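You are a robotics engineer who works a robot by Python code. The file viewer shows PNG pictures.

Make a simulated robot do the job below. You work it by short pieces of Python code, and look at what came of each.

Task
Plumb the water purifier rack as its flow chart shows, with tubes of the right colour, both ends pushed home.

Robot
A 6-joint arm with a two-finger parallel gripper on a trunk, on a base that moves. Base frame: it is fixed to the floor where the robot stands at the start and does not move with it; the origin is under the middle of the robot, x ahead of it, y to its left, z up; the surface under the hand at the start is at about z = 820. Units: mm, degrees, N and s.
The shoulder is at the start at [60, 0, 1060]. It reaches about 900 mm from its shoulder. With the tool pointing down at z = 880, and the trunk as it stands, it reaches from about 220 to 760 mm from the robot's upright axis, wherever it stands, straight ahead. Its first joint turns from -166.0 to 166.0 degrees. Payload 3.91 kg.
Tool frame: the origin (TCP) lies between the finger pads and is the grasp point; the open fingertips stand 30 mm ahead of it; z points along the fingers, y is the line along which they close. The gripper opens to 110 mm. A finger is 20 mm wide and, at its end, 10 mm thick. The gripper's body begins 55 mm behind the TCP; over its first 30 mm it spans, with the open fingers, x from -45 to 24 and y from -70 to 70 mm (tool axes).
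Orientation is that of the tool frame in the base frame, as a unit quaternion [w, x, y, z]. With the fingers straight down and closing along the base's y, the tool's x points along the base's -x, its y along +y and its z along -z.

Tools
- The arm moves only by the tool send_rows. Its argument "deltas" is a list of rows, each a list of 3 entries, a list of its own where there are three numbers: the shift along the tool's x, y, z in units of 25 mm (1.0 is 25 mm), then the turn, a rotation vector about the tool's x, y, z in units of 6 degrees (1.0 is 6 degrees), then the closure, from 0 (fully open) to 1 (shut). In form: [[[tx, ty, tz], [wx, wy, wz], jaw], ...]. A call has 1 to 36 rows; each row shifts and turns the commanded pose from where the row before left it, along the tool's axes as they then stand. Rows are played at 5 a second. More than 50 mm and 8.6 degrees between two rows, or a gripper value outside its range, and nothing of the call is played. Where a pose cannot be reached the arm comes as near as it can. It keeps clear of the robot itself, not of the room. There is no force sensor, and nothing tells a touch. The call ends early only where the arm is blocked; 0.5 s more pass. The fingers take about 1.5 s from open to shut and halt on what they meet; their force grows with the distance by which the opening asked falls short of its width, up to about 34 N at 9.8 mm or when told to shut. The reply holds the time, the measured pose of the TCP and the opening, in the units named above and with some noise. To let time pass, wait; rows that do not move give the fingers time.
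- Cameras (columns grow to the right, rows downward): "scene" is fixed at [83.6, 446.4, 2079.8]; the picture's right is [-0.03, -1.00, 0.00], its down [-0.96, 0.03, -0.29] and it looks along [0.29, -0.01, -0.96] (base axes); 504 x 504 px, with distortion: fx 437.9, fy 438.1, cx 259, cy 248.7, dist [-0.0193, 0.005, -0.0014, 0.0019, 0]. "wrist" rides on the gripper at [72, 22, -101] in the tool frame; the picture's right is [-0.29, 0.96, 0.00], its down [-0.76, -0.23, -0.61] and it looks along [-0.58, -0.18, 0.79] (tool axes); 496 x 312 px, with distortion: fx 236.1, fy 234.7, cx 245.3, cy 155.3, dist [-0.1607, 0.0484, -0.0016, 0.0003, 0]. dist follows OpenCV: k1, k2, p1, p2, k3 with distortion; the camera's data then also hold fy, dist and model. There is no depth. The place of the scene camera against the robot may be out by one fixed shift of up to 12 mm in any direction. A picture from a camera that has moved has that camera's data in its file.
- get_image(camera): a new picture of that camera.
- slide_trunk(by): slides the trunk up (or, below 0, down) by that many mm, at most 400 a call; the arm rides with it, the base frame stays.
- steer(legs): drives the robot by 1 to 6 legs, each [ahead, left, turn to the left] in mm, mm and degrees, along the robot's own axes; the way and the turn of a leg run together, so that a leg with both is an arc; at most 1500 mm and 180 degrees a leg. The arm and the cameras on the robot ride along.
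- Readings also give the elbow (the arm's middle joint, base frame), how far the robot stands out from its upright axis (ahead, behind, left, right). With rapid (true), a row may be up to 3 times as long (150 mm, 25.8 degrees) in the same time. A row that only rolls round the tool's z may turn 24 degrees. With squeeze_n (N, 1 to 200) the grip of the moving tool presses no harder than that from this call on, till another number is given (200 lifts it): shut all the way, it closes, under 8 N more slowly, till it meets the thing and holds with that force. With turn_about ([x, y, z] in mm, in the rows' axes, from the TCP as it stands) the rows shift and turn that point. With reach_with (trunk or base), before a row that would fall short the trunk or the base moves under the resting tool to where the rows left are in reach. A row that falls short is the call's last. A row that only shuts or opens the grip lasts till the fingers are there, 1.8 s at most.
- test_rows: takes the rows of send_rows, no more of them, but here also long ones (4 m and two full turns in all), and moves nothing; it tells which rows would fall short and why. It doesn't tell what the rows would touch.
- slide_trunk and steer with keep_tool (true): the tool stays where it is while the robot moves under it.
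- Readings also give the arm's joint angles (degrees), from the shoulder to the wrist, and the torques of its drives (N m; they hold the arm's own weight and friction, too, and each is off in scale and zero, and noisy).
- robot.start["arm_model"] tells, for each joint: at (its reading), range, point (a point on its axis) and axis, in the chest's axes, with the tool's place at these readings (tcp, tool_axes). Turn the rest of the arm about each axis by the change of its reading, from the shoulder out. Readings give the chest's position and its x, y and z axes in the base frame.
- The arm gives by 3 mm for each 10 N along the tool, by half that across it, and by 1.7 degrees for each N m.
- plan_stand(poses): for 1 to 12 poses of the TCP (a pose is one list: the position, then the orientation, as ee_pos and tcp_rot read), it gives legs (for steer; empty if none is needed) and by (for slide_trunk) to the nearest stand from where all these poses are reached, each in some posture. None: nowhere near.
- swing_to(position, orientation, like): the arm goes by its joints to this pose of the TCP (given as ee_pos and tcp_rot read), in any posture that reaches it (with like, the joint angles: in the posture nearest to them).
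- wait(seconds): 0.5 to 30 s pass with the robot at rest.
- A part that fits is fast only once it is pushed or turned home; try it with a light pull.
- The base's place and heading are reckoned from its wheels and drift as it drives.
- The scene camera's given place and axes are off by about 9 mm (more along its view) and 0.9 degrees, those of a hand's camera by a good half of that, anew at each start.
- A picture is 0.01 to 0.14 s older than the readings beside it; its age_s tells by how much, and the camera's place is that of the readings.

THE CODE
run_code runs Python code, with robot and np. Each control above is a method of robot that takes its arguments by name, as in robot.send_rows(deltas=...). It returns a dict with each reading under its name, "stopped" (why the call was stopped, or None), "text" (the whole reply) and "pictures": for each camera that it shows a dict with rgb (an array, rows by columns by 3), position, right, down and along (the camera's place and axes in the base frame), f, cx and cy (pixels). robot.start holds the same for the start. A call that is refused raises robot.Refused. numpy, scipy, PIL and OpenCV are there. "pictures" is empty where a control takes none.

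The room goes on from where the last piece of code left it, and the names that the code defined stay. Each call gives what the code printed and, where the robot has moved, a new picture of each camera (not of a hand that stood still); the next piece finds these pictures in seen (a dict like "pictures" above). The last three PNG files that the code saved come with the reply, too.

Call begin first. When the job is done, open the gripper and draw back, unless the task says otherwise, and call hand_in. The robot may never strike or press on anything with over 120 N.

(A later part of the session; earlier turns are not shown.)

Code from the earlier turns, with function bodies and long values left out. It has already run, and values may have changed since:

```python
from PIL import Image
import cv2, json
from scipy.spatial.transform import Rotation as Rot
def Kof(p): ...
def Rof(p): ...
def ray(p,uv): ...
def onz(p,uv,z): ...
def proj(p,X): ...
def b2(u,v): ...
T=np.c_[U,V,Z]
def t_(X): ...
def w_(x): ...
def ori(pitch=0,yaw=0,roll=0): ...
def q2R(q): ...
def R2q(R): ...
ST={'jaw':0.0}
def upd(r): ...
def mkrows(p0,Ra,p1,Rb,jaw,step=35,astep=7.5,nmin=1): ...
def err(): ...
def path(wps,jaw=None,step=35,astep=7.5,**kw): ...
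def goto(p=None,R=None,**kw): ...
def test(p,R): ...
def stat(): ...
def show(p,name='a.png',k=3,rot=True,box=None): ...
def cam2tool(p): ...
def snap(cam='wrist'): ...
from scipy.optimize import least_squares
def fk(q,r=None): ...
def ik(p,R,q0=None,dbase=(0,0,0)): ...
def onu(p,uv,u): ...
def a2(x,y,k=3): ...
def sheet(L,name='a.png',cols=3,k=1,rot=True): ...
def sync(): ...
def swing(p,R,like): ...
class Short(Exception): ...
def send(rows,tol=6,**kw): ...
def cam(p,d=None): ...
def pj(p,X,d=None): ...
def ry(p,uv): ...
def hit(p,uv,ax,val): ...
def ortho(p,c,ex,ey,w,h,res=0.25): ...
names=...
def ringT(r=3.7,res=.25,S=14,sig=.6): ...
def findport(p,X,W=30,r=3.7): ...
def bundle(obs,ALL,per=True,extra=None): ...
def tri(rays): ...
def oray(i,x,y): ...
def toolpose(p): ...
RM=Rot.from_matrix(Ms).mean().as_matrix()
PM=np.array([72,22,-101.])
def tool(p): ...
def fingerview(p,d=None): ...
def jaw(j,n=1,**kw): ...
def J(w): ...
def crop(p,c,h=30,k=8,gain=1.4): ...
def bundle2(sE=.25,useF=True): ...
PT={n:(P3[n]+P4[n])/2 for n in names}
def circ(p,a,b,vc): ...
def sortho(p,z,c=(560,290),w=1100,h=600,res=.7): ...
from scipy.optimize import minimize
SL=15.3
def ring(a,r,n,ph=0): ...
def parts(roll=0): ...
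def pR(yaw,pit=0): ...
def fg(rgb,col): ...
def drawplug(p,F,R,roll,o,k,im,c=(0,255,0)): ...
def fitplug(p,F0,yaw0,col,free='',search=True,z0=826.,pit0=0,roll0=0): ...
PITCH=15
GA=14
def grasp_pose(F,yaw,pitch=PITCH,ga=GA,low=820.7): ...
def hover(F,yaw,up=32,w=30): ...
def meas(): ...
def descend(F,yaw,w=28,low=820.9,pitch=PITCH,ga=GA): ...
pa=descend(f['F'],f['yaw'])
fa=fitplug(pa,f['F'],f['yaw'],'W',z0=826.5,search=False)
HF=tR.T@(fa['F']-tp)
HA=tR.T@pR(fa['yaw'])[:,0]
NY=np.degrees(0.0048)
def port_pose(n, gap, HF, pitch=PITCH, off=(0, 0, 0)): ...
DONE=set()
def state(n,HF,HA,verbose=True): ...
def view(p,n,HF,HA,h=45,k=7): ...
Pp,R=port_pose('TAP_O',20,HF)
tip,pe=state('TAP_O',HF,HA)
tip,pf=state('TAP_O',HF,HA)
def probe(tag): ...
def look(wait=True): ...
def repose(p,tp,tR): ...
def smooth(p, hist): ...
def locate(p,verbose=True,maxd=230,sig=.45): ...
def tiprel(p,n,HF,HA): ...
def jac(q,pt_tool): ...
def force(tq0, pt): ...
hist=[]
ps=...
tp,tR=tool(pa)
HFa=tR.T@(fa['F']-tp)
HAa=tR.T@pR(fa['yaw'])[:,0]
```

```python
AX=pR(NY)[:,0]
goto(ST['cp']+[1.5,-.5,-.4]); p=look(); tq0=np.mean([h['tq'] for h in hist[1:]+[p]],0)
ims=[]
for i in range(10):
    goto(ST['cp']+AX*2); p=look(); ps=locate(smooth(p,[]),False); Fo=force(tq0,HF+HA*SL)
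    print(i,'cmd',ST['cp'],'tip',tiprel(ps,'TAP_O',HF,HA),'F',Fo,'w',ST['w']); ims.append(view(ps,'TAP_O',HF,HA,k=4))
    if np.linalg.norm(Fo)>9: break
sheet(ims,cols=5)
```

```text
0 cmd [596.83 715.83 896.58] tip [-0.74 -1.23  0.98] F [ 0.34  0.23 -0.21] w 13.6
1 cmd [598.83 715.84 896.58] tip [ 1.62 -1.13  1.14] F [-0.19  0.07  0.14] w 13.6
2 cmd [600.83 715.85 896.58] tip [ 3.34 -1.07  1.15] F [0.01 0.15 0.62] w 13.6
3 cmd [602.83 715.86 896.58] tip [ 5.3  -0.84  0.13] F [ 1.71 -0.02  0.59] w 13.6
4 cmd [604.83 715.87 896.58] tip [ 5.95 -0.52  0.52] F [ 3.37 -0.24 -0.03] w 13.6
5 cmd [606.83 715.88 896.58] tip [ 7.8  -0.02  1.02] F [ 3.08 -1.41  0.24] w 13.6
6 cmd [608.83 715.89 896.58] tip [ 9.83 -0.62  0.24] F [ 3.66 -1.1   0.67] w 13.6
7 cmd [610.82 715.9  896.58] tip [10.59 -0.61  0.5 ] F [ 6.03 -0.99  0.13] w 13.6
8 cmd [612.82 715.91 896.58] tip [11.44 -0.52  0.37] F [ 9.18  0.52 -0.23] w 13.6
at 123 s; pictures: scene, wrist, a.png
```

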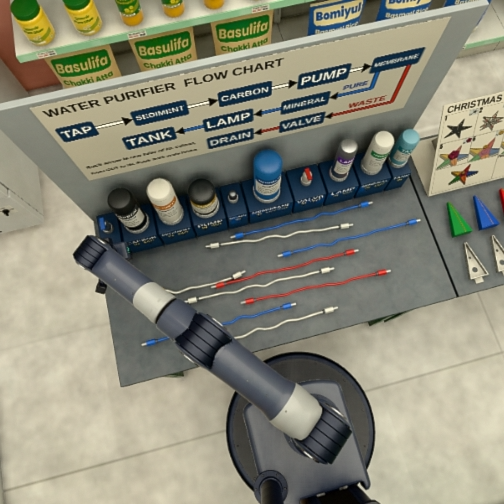

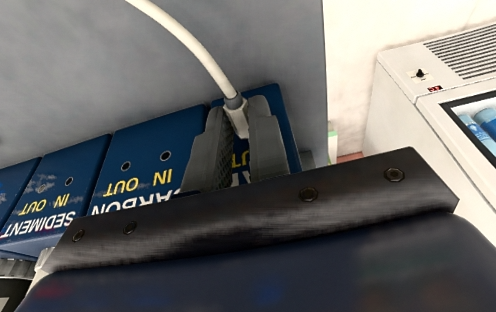

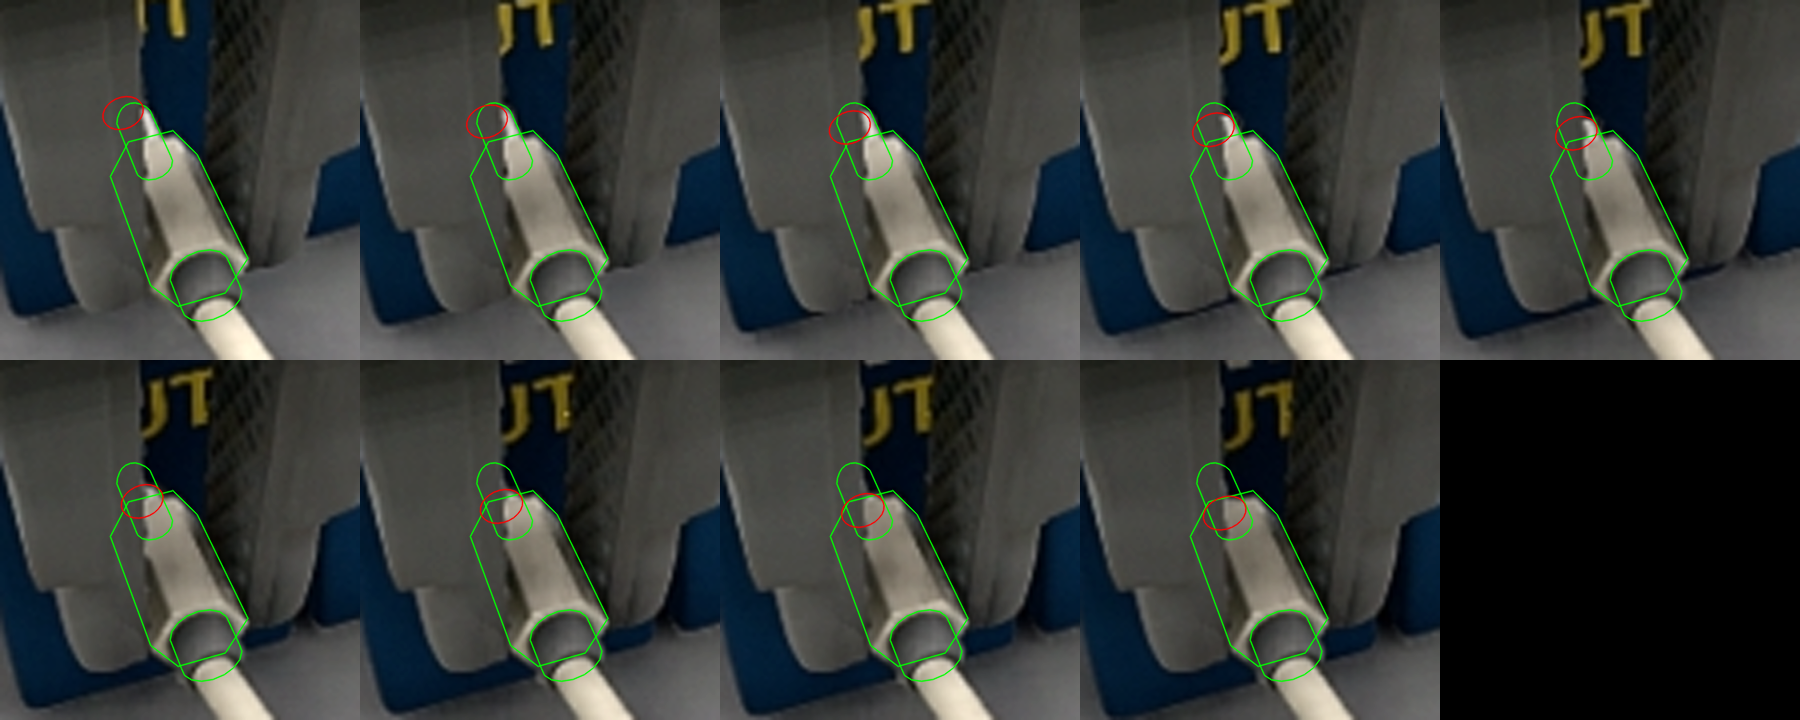

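```python
ims=[]
for i in range(10):
    goto(ST['cp']+AX*1.5,tol=14); p=look(); ps=locate(smooth(p,[]),False); Fo=force(tq0,HF+HA*SL)
    print(i,'cmd',ST['cp'],'tip',tiprel(ps,'TAP_O',HF,HA),'F',Fo,'w',ST['w'],err()[1]); ims.append(view(ps,'TAP_O',HF,HA,k=4))
    if np.linalg.norm(Fo)>22: break
sheet(ims,cols=5)
```

```text
0 cmd [614.32 715.91 896.58] tip [12.28 -0.68  0.21] F [11.41  0.67 -0.28] w 13.6 [-0.06  0.66  0.14]
1 cmd [615.82 715.92 896.58] tip [12.31 -0.19  0.49] F [12.82  0.44  0.28] w 13.6 [-0.16  0.8   0.11]
2 cmd [617.32 715.93 896.58] tip [15.48 -0.32  0.44] F [9.49 0.02 0.3 ] w 13.6 [-0.17  0.68  0.11]
3 cmd [618.82 715.93 896.58] tip [16.19 -0.3   0.52] F [10.69  0.74  0.26] w 13.6 [-0.17  0.68  0.11]
4 cmd [620.32 715.94 896.58] tip [16.13 -0.27  0.58] F [12.12  0.88  0.38] w 13.6 [-0.17  0.68  0.11]
5 cmd [621.82 715.95 896.58] tip [16.51 -0.61  0.29] F [15.98  0.26 -0.35] w 13.6 [-0.24  0.92 -0.02]
6 cmd [623.32 715.96 896.58] tip [16.57 -0.58  0.32] F [19.43  2.37 -0.79] w 13.6 [-0.36  0.93 -0.03]
7 cmd [624.82 715.96 896.58] tip [16.63 -0.71 -0.03] F [23.81  2.01 -1.16] w 13.6 [-0.55  1.41  0.06]
at 131 s; pictures: scene, wrist, a.png
```

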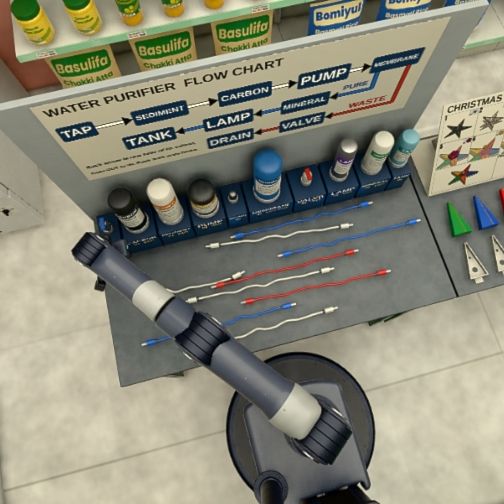

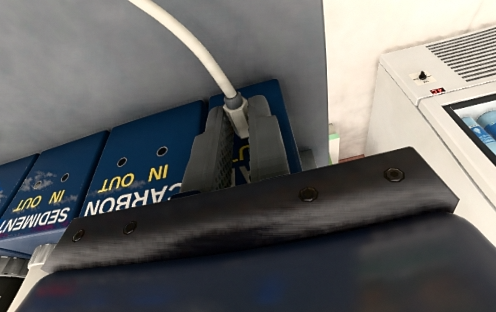

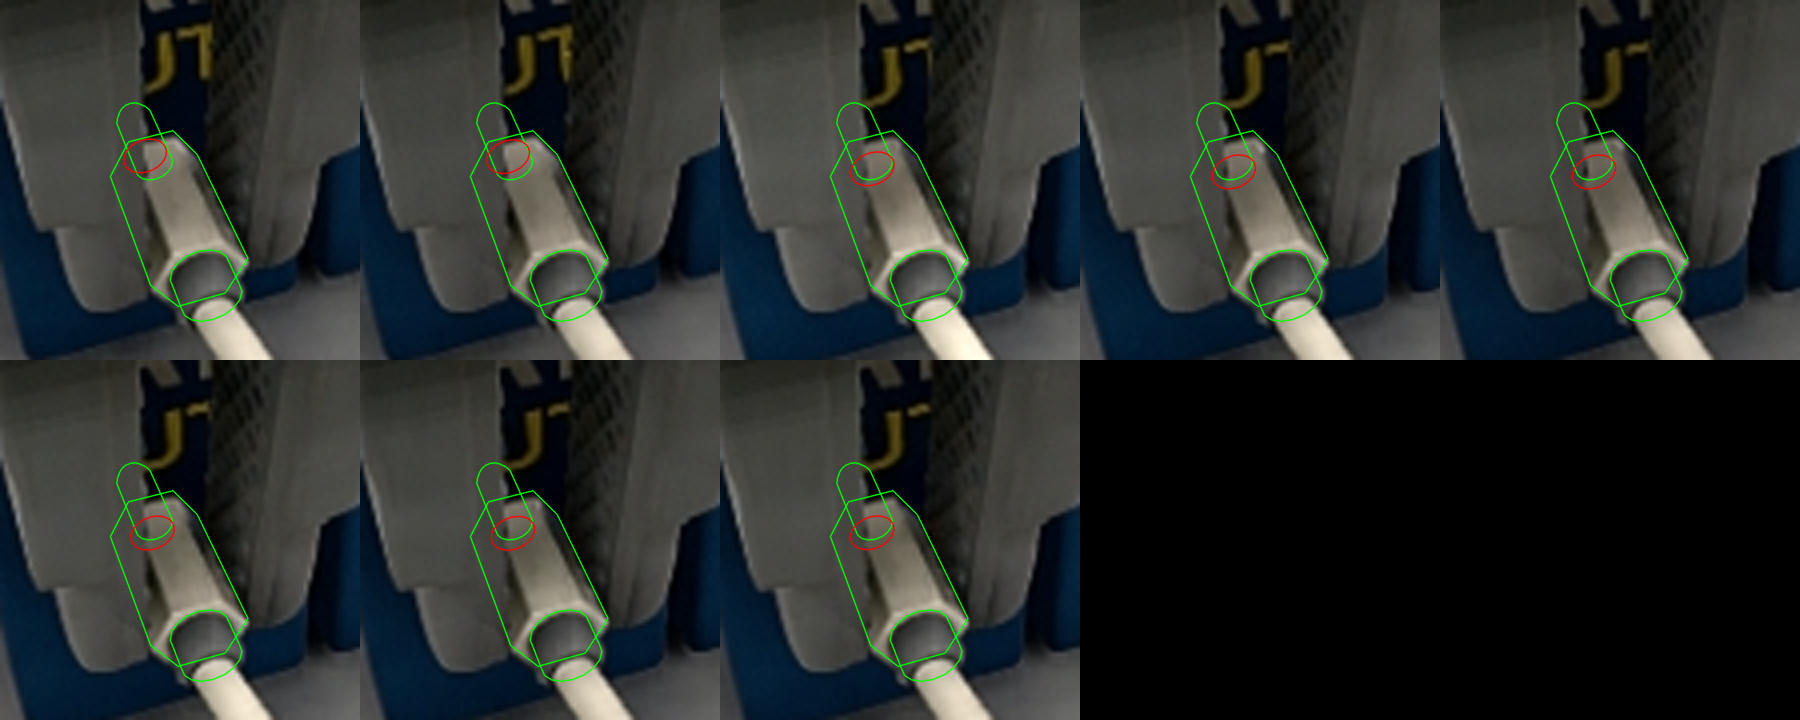

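```python
for u in (614,612,611,614):
    goto(ST['cp']+AX*(u-ST['cp'][0]),tol=14,step=4); p=look(); ps=locate(smooth(p,[]),False); print(u,tiprel(ps,'TAP_O',HF,HA),force(tq0,HF+HA*SL))
jaw(J(26)); p=look(); DONE.add('TAP_O')
path([(ST['cp']+[-6,0,25],None,10),(ST['cp']+[-30,0,45],None,20)]); 
goto([590,690,905],ori(12,45)); p2=look()
sheet([crop(p,(240,128),60,6,1.2)[0],crop(p2,pj(p2,PT['TAP_O'])[0],60,6,1.3)[0]],cols=2)
```

```text
614 [16.2  -0.31  0.72] [-1.1  -2.4   0.68]
612 [16.19 -0.38  0.55] [-6.19 -2.04  0.69]
611 [15.72  0.07  1.1 ] [-8.7  -3.64  0.99]
614 [15.8  -0.24  0.79] [-3.98 -2.35  0.16]
at 140 s; pictures: scene, wrist, a.png
```

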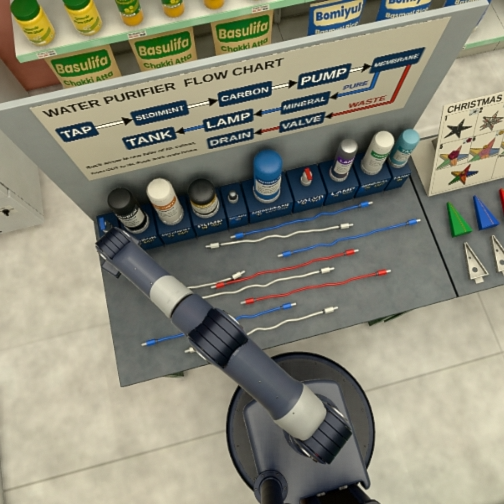

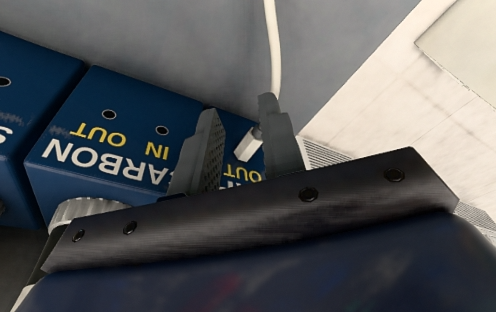

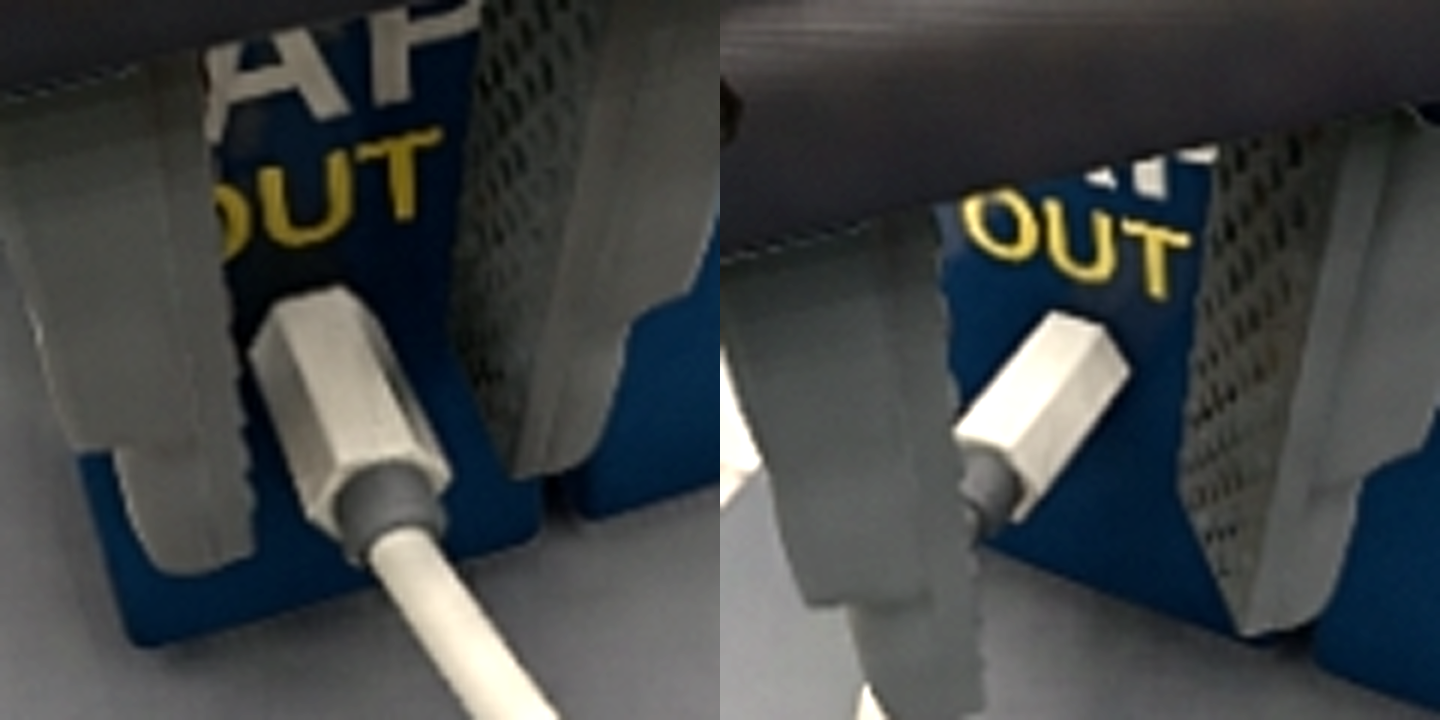

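```python
def rise(z=940):
    if ST['cp'][2]<z: goto([*ST['cp'][:2],z],step=20)
def topview(p,c,w=420,h=330,res=.4,z=826,grid=50):
    im,G=ortho(p,[c[0],c[1],z],[0,-1,0],[-1,0,0],w,h,res); im=im.copy()
    ins=None
    for v in range(int(np.ceil((c[1]-w/2)/grid))*grid,int(c[1]+w/2),grid):
        x=int((c[1]+w/2-v)/res); cv2.line(im,(x,0),(x,8),(255,255,0),1); cv2.putText(im,str(v),(x-14,22),0,.45,(255,255,0),1)
        for u in range(int(np.ceil((c[0]-h/2)/grid))*grid,int(c[0]+h/2),grid):
            y=int((c[0]+h/2-u)/res); cv2.drawMarker(im,(x,y),(255,255,0),cv2.MARKER_CROSS,5,1)
    for u in range(int(np.ceil((c[0]-h/2)/grid))*grid,int(c[0]+h/2),grid):
        y=int((c[0]+h/2-u)/res); cv2.putText(im,str(u),(2,y+4),0,.45,(255,255,0),1)
    return im
def over(u,v,z=1010):
    rise(); goto([min(u+40,520),v,z],ori(5,15),jaw=0.0); return look()
path([([570,690,945],None,15)])
p=over(480,500); Image.fromarray(topview(p,(480,500),600,360)).save('a.png')
```

```text
at 143 s; pictures: scene, wrist, a.png
```

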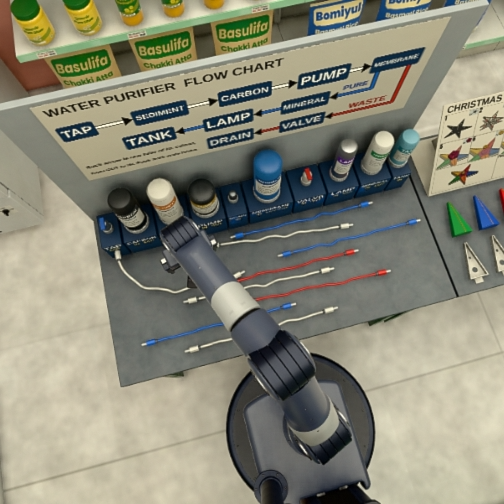

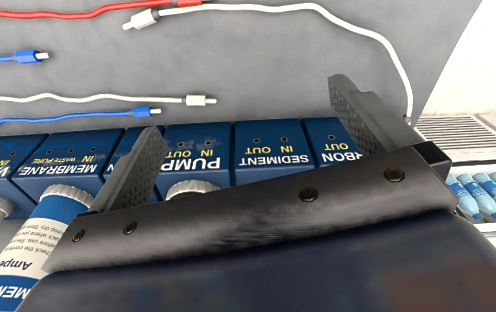

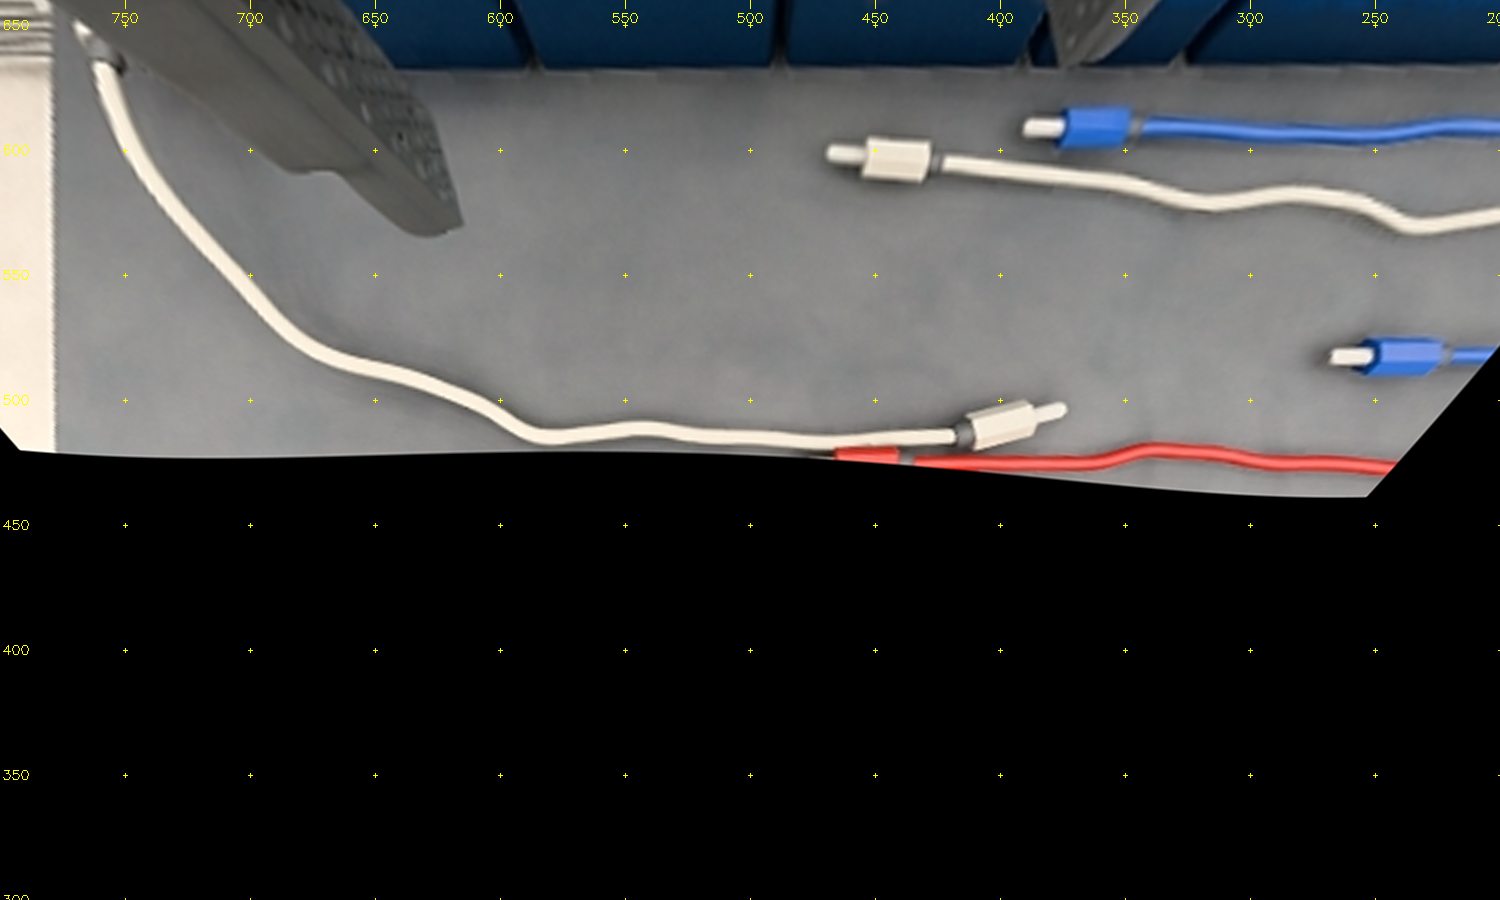

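```python
p=hover([494,386],-76,up=45,w=60); stat()
f=fitplug(p,[494,386],-76,'W',z0=826.5,free='r'); print({k:v for k,v in f.items() if k!='im'})
sheet([f['im'][::-1,::-1],topview(p,(490,400),140,120,.17,z=824,grid=10)],cols=2,rot=False)
```

```text
p [488.35 405.92 896.1 ] err [-0.56 -0.49 -1.17] [-0.11 -0.01 -0.02] w 59.5 J [-19.6, 35.5, 0.0, 83.7, -16.8, 63.6, 104.1] t 148.6
{'F': array([491.17, 387.61, 826.5 ]), 'yaw': np.float64(-76.01562915553326), 'pit': 0, 'roll': np.float64(20.042796520652807), 'score': np.float64(249.06840363166773)}
at 149 s; pictures: scene, wrist, a.png
```

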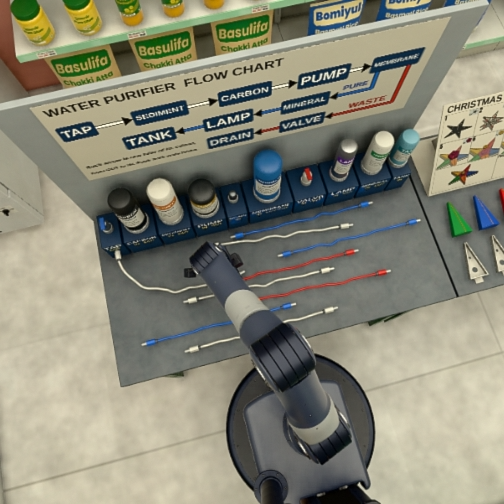

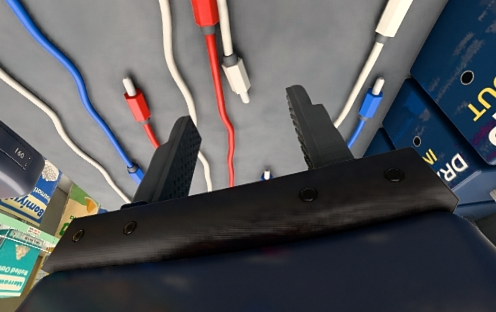

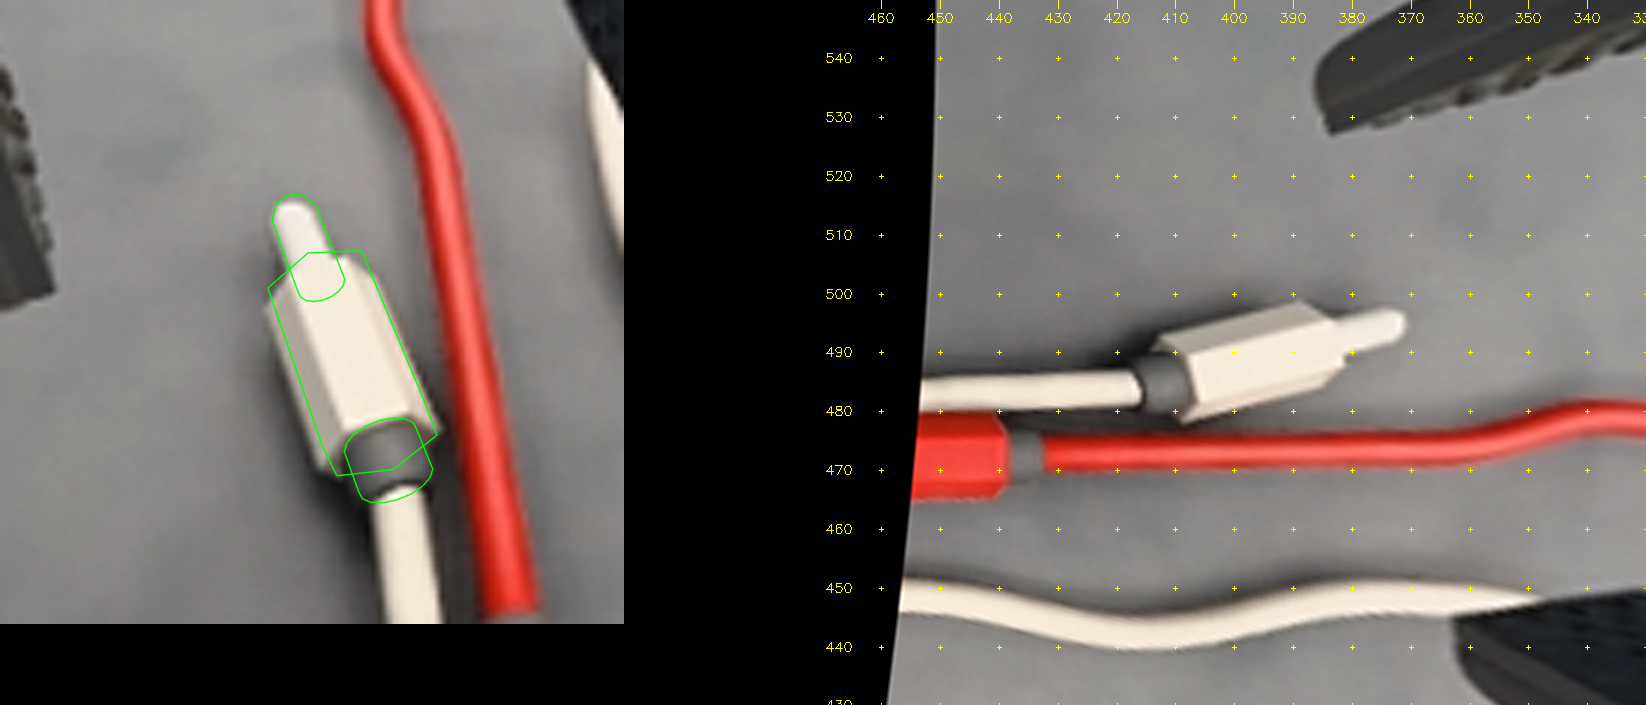

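```python
R=ori(0,-88)
goto([486,503,895],R,jaw=J(24)); p=look()
Image.fromarray(topview(p,(490,490),140,120,.17,z=823,grid=10)).save('a.png')
```

```text
at 151 s; pictures: scene, wrist, a.png
```

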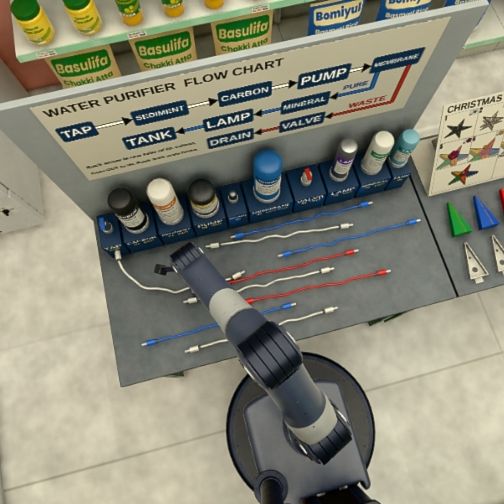

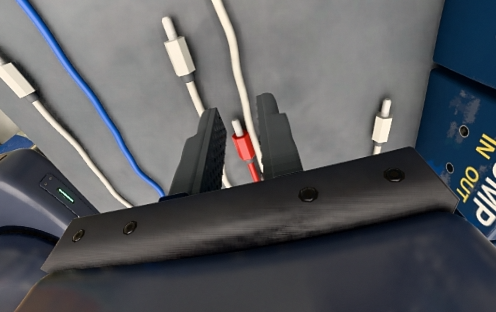

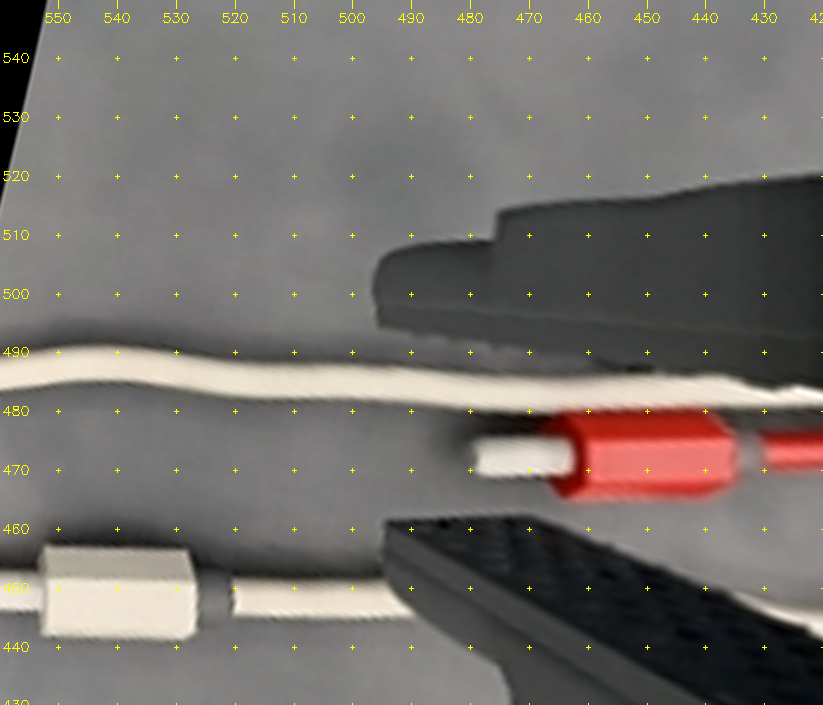

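```python
R=ori(0,-90)
path([([485,499,865],R,20),([485,499,851.5],R,7)],jaw=J(20)); stat()
jaw(J(3.5)); print(ST['w'])
path([([485,499,858],R,5),([520,503,856],ori(0,-86),8),([520,503,852],None,4)]); jaw(J(20))
goto([520,503,900],step=15)
p=hover([530,390],-80,up=45,w=60); 
Image.fromarray(topview(p,(520,400),140,120,.17,z=826,grid=10)).save('a.png')
```

```text
p [485.69 498.24 850.2 ] err [ 0.69 -0.76 -1.3 ] [-0.21  0.27  0.01] w 20.2 J [-23.6, 42.4, 0.0, 79.8, -0.2, 58.1, 114.3] t 151.8
5.5
at 159 s; pictures: scene, wrist, a.png
```

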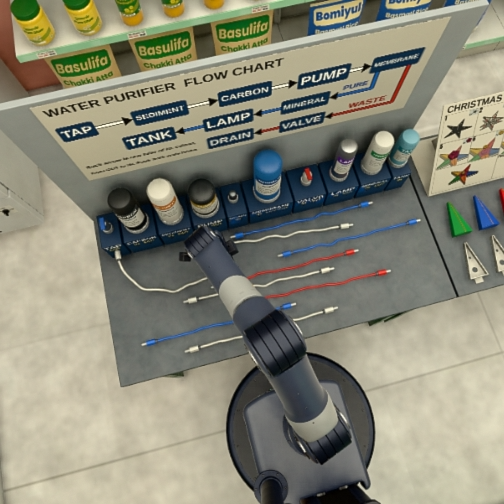

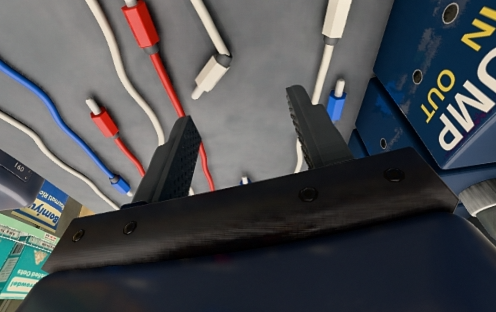

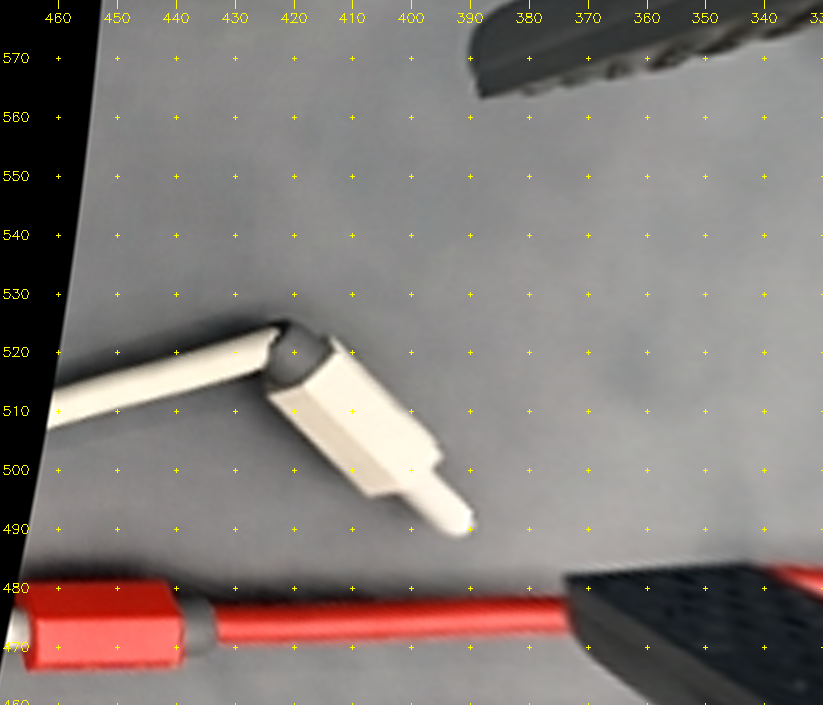

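```python
f=fitplug(p,[500,401],-135,'W',z0=826.5); print({k:v for k,v in f.items() if k!='im'})
Pp,R=grasp_pose(f['F'],f['yaw']); print(ik(Pp,R),ik(Pp+[0,0,40],R))
def hover(F,yaw,up=32,w=30,zt=925,pitch=PITCH):
    Pp,R=grasp_pose([F[0],F[1],826.5],yaw,pitch); hp=Pp+[0,0,up]
    zt=max(ST['cp'][2],zt)
    # turn by way of the yaw angle itself, never the short way round the back
    y0=np.degrees(np.arctan2(-ST['cR'][1,0],-ST['cR'][0,0])); wps=[]
    if ST['cp'][2]<zt-1: wps.append(([*ST['cp'][:2],zt],None,25))
    if abs(y0-yaw)>120: wps.append(([*(ST['cp'][:2]+hp[:2])/2,zt],ori(10,(y0+yaw)/2)))
    wps+=[([*hp[:2],zt],R),(hp,R,25)]
    path(wps,jaw=J(w)); return look()
p=hover(f['F'],f['yaw'],zt=895); stat()
f=fitplug(p,f['F'],f['yaw'],'W',z0=826.5); print({k:v for k,v in f.items() if k!='im'})
def fingers_on(p,f,w=26,size=110,ga=GA):
    c=f['F'][:2]-pR(f['yaw'])[:2,0]*ga; res=.17; im=topview(p,c,size,size,res,z=825,grid=10); Rz=pR(f['yaw'])[:2,:2]
    for sg in (-1,1):
        Q=c+np.array([[-10,sg*w/2],[10,sg*w/2],[10,sg*(w/2+10)],[-10,sg*(w/2+10)]])@Rz.T
        cv2.polylines(im,[np.c_[(c[1]+size/2-Q[:,1])/res,(c[0]+size/2-Q[:,0])/res].astype(np.int32)],True,(255,0,255),1)
    return im
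sheet([f['im'][::-1,::-1],fingers_on(p,f)],cols=2,rot=False)
```

```text
{'F': array([500.23, 401.6 , 826.5 ]), 'yaw': np.float64(-135.114665568591), 'pit': 0, 'roll': 0, 'score': np.float64(381.25694991976457)}
(array([-16.,  49.,   0.,  69.,  -7.,  76., 155.]), np.float64(0.0)) (array([-16.,  46.,  -0.,  67.,  -7.,  81., 154.]), np.float64(0.0))
p [516.68 416.77 883.8 ] err [ 1.65  0.42 -0.47] [-0.18  0.29  0.15] w 29.7 J [-16.4, 46.4, 0.0, 67.3, -7.1, 79.9, 154.2] t 161.3
{'F': array([500.82, 402.45, 826.5 ]), 'yaw': np.float64(-135.2470509093094), 'pit': 0, 'roll': 0, 'score': np.float64(311.8053246875343)}
at 161 s; pictures: scene, wrist, a.png
```

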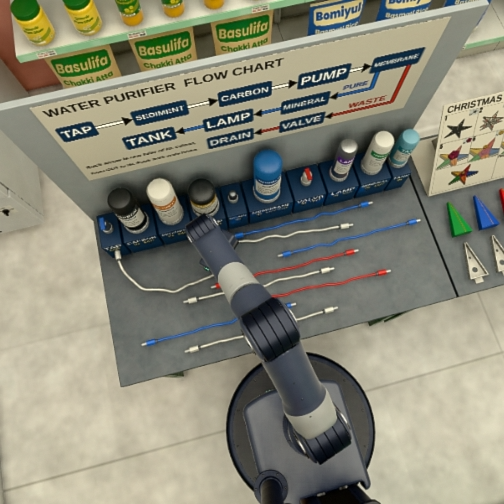

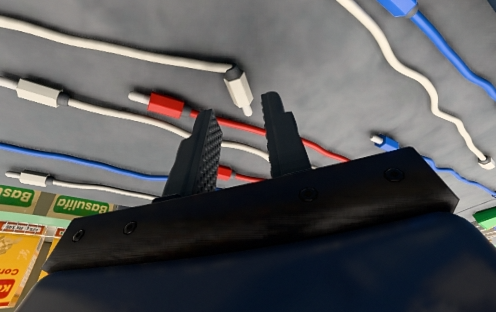

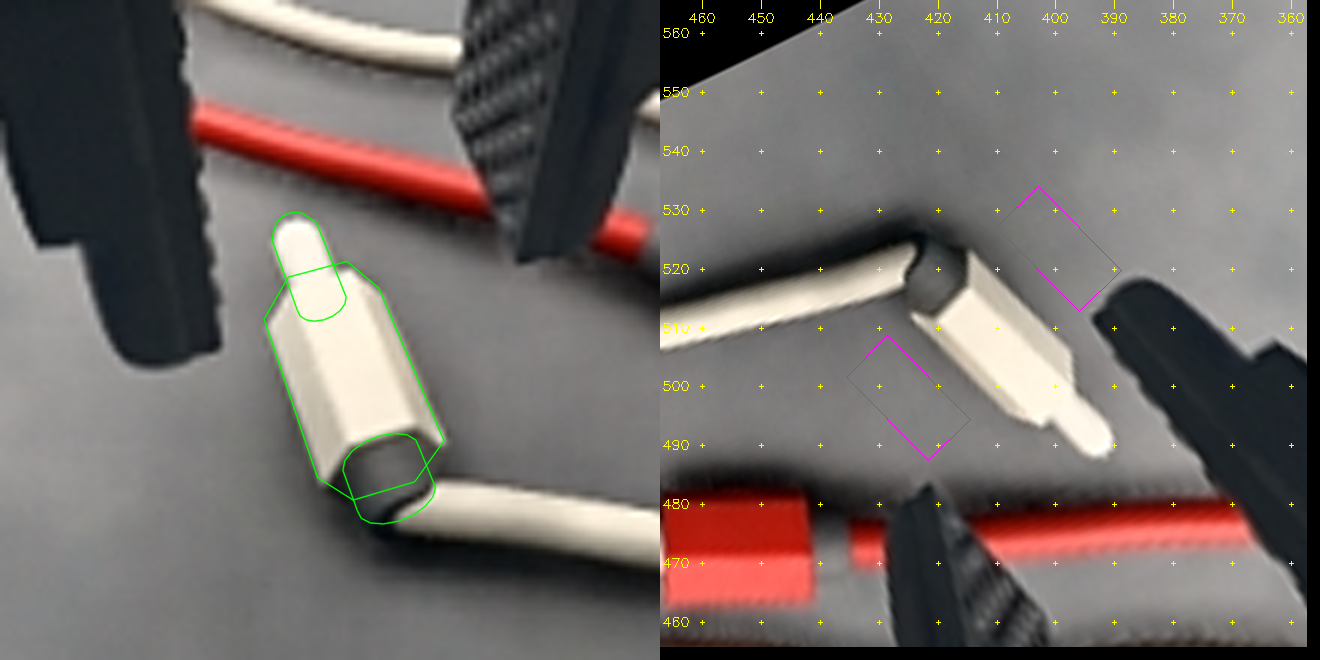

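```python
HL=24.0;SL=15.0;HR=7.4
H={}
def pick(f,col,p0,w=26,low=820.9,ga=GA,z0=826.5,pitch=PITCH,lift=True):
    Pp,R=grasp_pose(f['F'],f['yaw'],pitch,ga,low); hist=[p0]
    goto(Pp+[0,0,18],R,jaw=J(w),step=12); p=look(); ps=smooth(p,hist); hist.append(p)
    f=fitplug(ps,f['F'],f['yaw'],col,z0=z0,search=False)
    Pp,R=grasp_pose(f['F'],f['yaw'],pitch,ga,low); e=tool(ps)[0]-p['cp']
    goto(Pp-e+[0,0,7],R,step=8); p=look(); ps=smooth(p,hist); hist.append(p); tq0=p['tq']; e=tool(ps)[0]-p['cp']
    goto(Pp-e+[0,0,3],R,step=4); p=look(); ps=smooth(p,hist); hist.append(p); e=tool(ps)[0]-p['cp']; F1=force(tq0,np.array([0,0,30.]))
    goto(Pp-e,R,step=4); p=look(); ps=smooth(p,hist[1:]); F2=force(tq0,np.array([0,0,30.]))
    fa=fitplug(ps,f['F'],f['yaw'],col,z0=z0,search=False); tp,tR=tool(ps)
    HF=tR.T@(fa['F']-tp); HA=tR.T@pR(fa['yaw'])[:,0]; print('pre-close HF',HF,'HA',HA,'score',round(fa['score']),'off',e,'F',F1,F2)
    i0=view(ps,None,HF,HA,k=5)
    HF[1]=0; HA=np.array([-np.cos(np.radians(pitch)),0,np.sin(np.radians(pitch))])
    jaw(1.0); p=look(); print('width',ST['w']); H.update(F=HF,A=HA,col=col,pitch=pitch,pre=ps)
    ims=[i0,view(p,None,HF,HA,k=5)]
    if lift:
        goto(ST['cp']+[0,0,45],step=12); p=look(); ims.append(view(p,None,HF,HA,k=5)); print('width',ST['w'])
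    return ims
def ppose(n,gap): return port_pose(n,gap,H['F'],H['pitch'])
ims=pick(f,'W',p)
Pp,R=ppose('SED_I',50); z=Pp[2]+8
path([([520,450,z],ori(15,-80),15),([540,510,z],ori(15,-30),15),(Pp,R,15)]); p=look(); stat()
sheet(ims+[view(p,None,H['F'],H['A'],k=5)],cols=4)
```

```text
pre-close HF [-12.97   1.43  30.47] HA [-0.96  0.01  0.26] score 162 off [ 0.36  0.29 -1.42] F [0.25 0.37 0.61] [0.31 0.31 0.19]
width 13.5
width 13.5
p [565.04 554.45 895.7 ] err [ 0.95 -0.76 -0.16] [-0.14 -0.25  0.01] w 13.5 J [-28.0, 45.3, 0.0, 66.9, -8.9, 54.6, 32.7] t 173.7
at 174 s; pictures: scene, wrist, a.png
```

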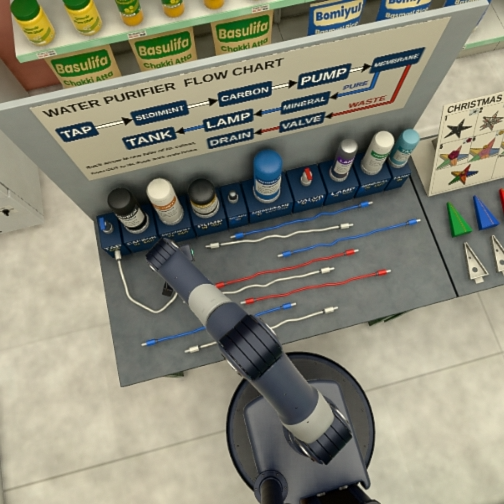

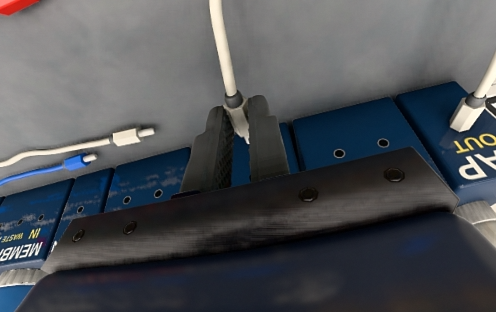

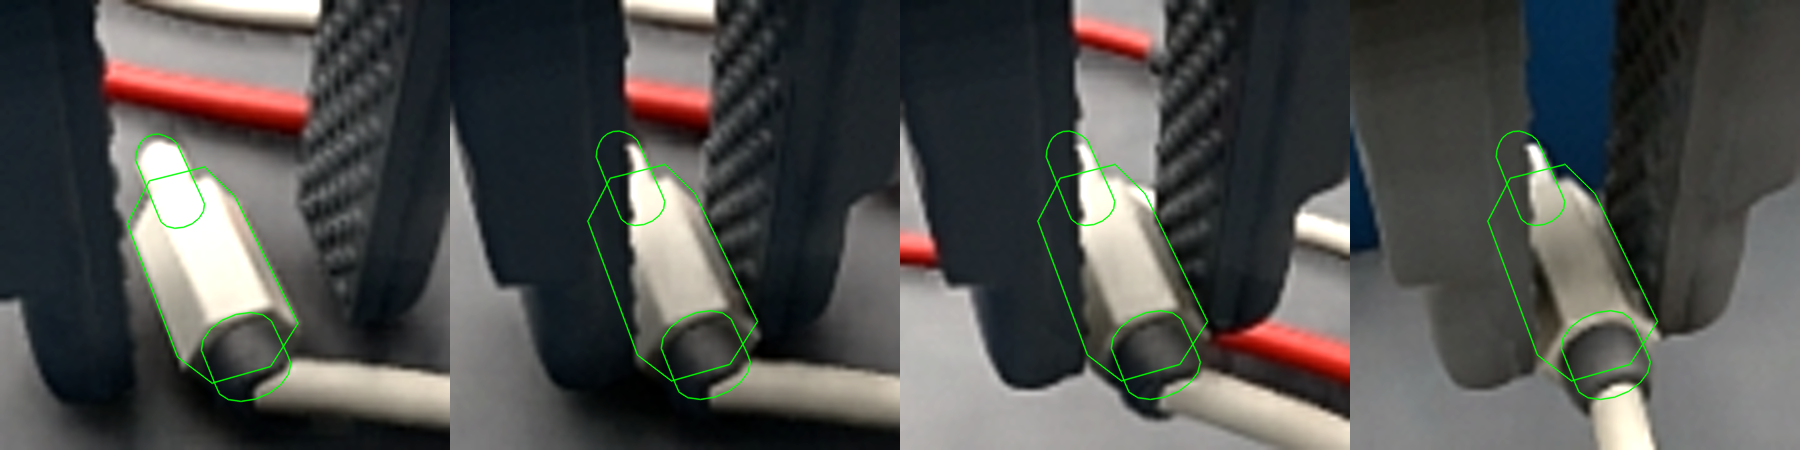

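```python
from scipy.ndimage import map_coordinates, gaussian_filter
def inpoly(poly,pts,m=0):
    return np.array([cv2.pointPolygonTest(poly,(float(x),float(y)),True)>m for x,y in pts])
def hullidx(uv): return cv2.convexHull(uv.astype(np.float32),returnPoints=False).ravel()
def finger_polys(p):
    tp,tR=tool(p);out=[]
    for sg in (1,):
        B=np.array([[x,sg*(p['w']/2+y),z] for x in(-10,10) for y in(-.3,11) for z in(-50,30)])
        out.append(cv2.convexHull(pj(p,tp+B@tR.T).astype(np.float32)))
    return out
def sph(c,r,n=60):
    i=np.arange(n)+.5;ph=np.arccos(1-2*i/n);t=np.pi*(1+5**.5)*i
    return np.array(c)+r*np.c_[np.cos(ph),np.sin(ph)*np.cos(t),np.sin(ph)*np.sin(t)]
def edgepts(p,F,R,roll,occl=True):
    Pm=parts(roll); uv={n:pj(p,F+Pm[n]@R.T) for n in Pm}; poly={n:cv2.convexHull(uv[n].astype(np.float32)) for n in Pm}
    X=[];N=[];K=[]
    for n in ('hex','stem'):
        idx=hullidx(uv[n]); c=uv[n].mean(0)
        for a,b in zip(idx,np.roll(idx,-1)):
            L=np.linalg.norm(uv[n][a]-uv[n][b])
            if L<.3: continue
            m=max(1,int(round(L/.7))); t=((np.arange(m)+.5)/m)[:,None]
            Q=Pm[n][a]*(1-t)+Pm[n][b]*t; q=uv[n][a]*(1-t)+uv[n][b]*t
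            nn=np.array([uv[n][b][1]-uv[n][a][1],uv[n][a][0]-uv[n][b][0]])/L
            if nn@(q[0]-c)<0: nn=-nn
            ok=np.ones(m,bool)
            for o in poly:
                if o!=n and not(n=='hex' and o=='stem' and H.get('cc','W')!='W'): ok&=~inpoly(poly[o],q,-1)
            if occl:
                for fp in finger_polys(p): ok&=~inpoly(fp,q,-1.2)
            X+=list(Q[ok]);N+=[nn]*ok.sum();K+=[n]*ok.sum()
    # the collar's round edge against the sleeve's back face
    if (cam(p)[0]-F)@R[:,0]<-HL-25:
        Q=ring(-HL,4.75,36); q=pj(p,F+Q@R.T); c=q.mean(0); back=pj(p,F+np.array([-HL-5,0,0])@R.T)[0]-c
        for i in range(36):
            tt=q[(i+1)%36]-q[i-1]; nn=np.array([tt[1],-tt[0]])/np.linalg.norm(tt)
            if nn@(q[i]-c)>0: nn=-nn
            if nn@back/np.linalg.norm(back)>0.15: X.append(Q[i]);N.append(nn);K.append('boot')
    return np.array(X),np.array(N),np.array(K)
def edgefit(p,col,posefn,x0,steps,prior=None,roll=0,rollfn=None):
    H['cc']=col
    a=p['rgb'].astype(np.float32); g=a.mean(2)
    hm=g if col=='W' else (a[...,2]-a[...,0] if col=='B' else a[...,0]-a[...,2])
    gs=gaussian_filter(g,.5);hs=gaussian_filter(hm,.5)
    x=np.array(x0,float)
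    for it,dl in enumerate((1.6,.8,.7)):
        F,R=posefn(x); X,N,K=edgepts(p,F,R,roll); st=K=='stem'
        def cost(y):
            F,R=posefn(y); q=pj(p,F+X@R.T); 
            def smp(I,qq): return map_coordinates(I,[qq[:,1],qq[:,0]],order=1,mode='nearest')
            c=np.where(st,smp(gs,q-N*dl)-smp(gs,q+N*dl),smp(hs,q-N*dl)-smp(hs,q+N*dl))
            v=-np.mean(np.sign(c)*np.sqrt(np.abs(c)+4)-np.sign(c)*2)
            return v+(prior(y) if prior else 0)
        r=minimize(cost,x,method='Nelder-Mead',options=dict(initial_simplex=np.r_[[x],x+np.diag(steps)*(1 if it==0 else .4)],xatol=.02,fatol=.002)); x=r.x
    return x,-r.fun
def refine_table(p,f,col,z0=826.5):
    x,sc_=edgefit(p,col,lambda x:(np.array([x[0],x[1],z0]),pR(x[2])),[*f['F'][:2],f['yaw']],[1.2,1.2,2])
    return dict(F=np.array([x[0],x[1],z0]),yaw=x[2],score=sc_,im=f.get('im'))
def inhand(p,HF,pitch,col,freepitch=False,roll=0):
    tp,tR=tool(p); A0=np.array([-np.cos(np.radians(pitch)),0,np.sin(np.radians(pitch))]); up=np.cross(A0,[0,1,0])
    def hp(x):
        pt=np.radians(pitch-(x[2] if freepitch else 0)); A=np.array([-np.cos(pt),0,np.sin(pt)])
        return HF-A0*GA+A0*x[0]+np.array([0,x[1],0])+A*GA,A
    def pf(x):
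        F,A=hp(x); a=tR@A;y=tR[:,1]; return tp+tR@F,np.c_[a,y,np.cross(a,y)]
    best=None
    for s0 in (-2,0,2):
        x,sc_=edgefit(p,col,pf,[s0,0,0][:2+freepitch],[1.2,.6,3][:2+freepitch],roll=roll)
        if best is None or sc_>best[1]: best=(x,sc_)
    return (*hp(best[0]),*best)
ims=[]
for q in (H['pre'],):
    tp,tR=tool(q); g=refine_table(q,dict(F=tp+tR@(H['F']+[0,1.4,0]),yaw=-135),'W'); HFn=tR.T@(g['F']-tp); print(g,HFn); ims.append(view(q,None,HFn,tR.T@pR(g['yaw'])[:,0],k=6))
tp,tR=tool(pa); g=refine_table(pa,fa,'W'); print(g['score'],tR.T@(g['F']-tp)); ims.append(view(pa,None,tR.T@(g['F']-tp),tR.T@pR(g['yaw'])[:,0],k=6))
for fp in (False,True):
    F_,A_,x,sc_=inhand(p,HFn*[1,0,1],15,'W',fp); print(F_,A_,x,sc_); ims.append(view(p,None,F_,A_,k=6))
sheet(ims,cols=2)
```

```text
{'F': array([502.65, 402.19, 826.5 ]), 'yaw': np.float64(-135.0112384880437), 'score': np.float64(4.816043853759766), 'im': None} [-11.65   1.32  30.11]
6.204962253570557 [-11.99  -0.29  29.62]
[-11.21   0.43  29.99] [-0.97  0.    0.26] [-0.46  0.43] 4.539194583892822
[-11.18   0.42  30.04] [-0.96  0.    0.26] [-0.47  0.42 -0.23] 4.540557861328125
at 174 s; pictures: a.png
```

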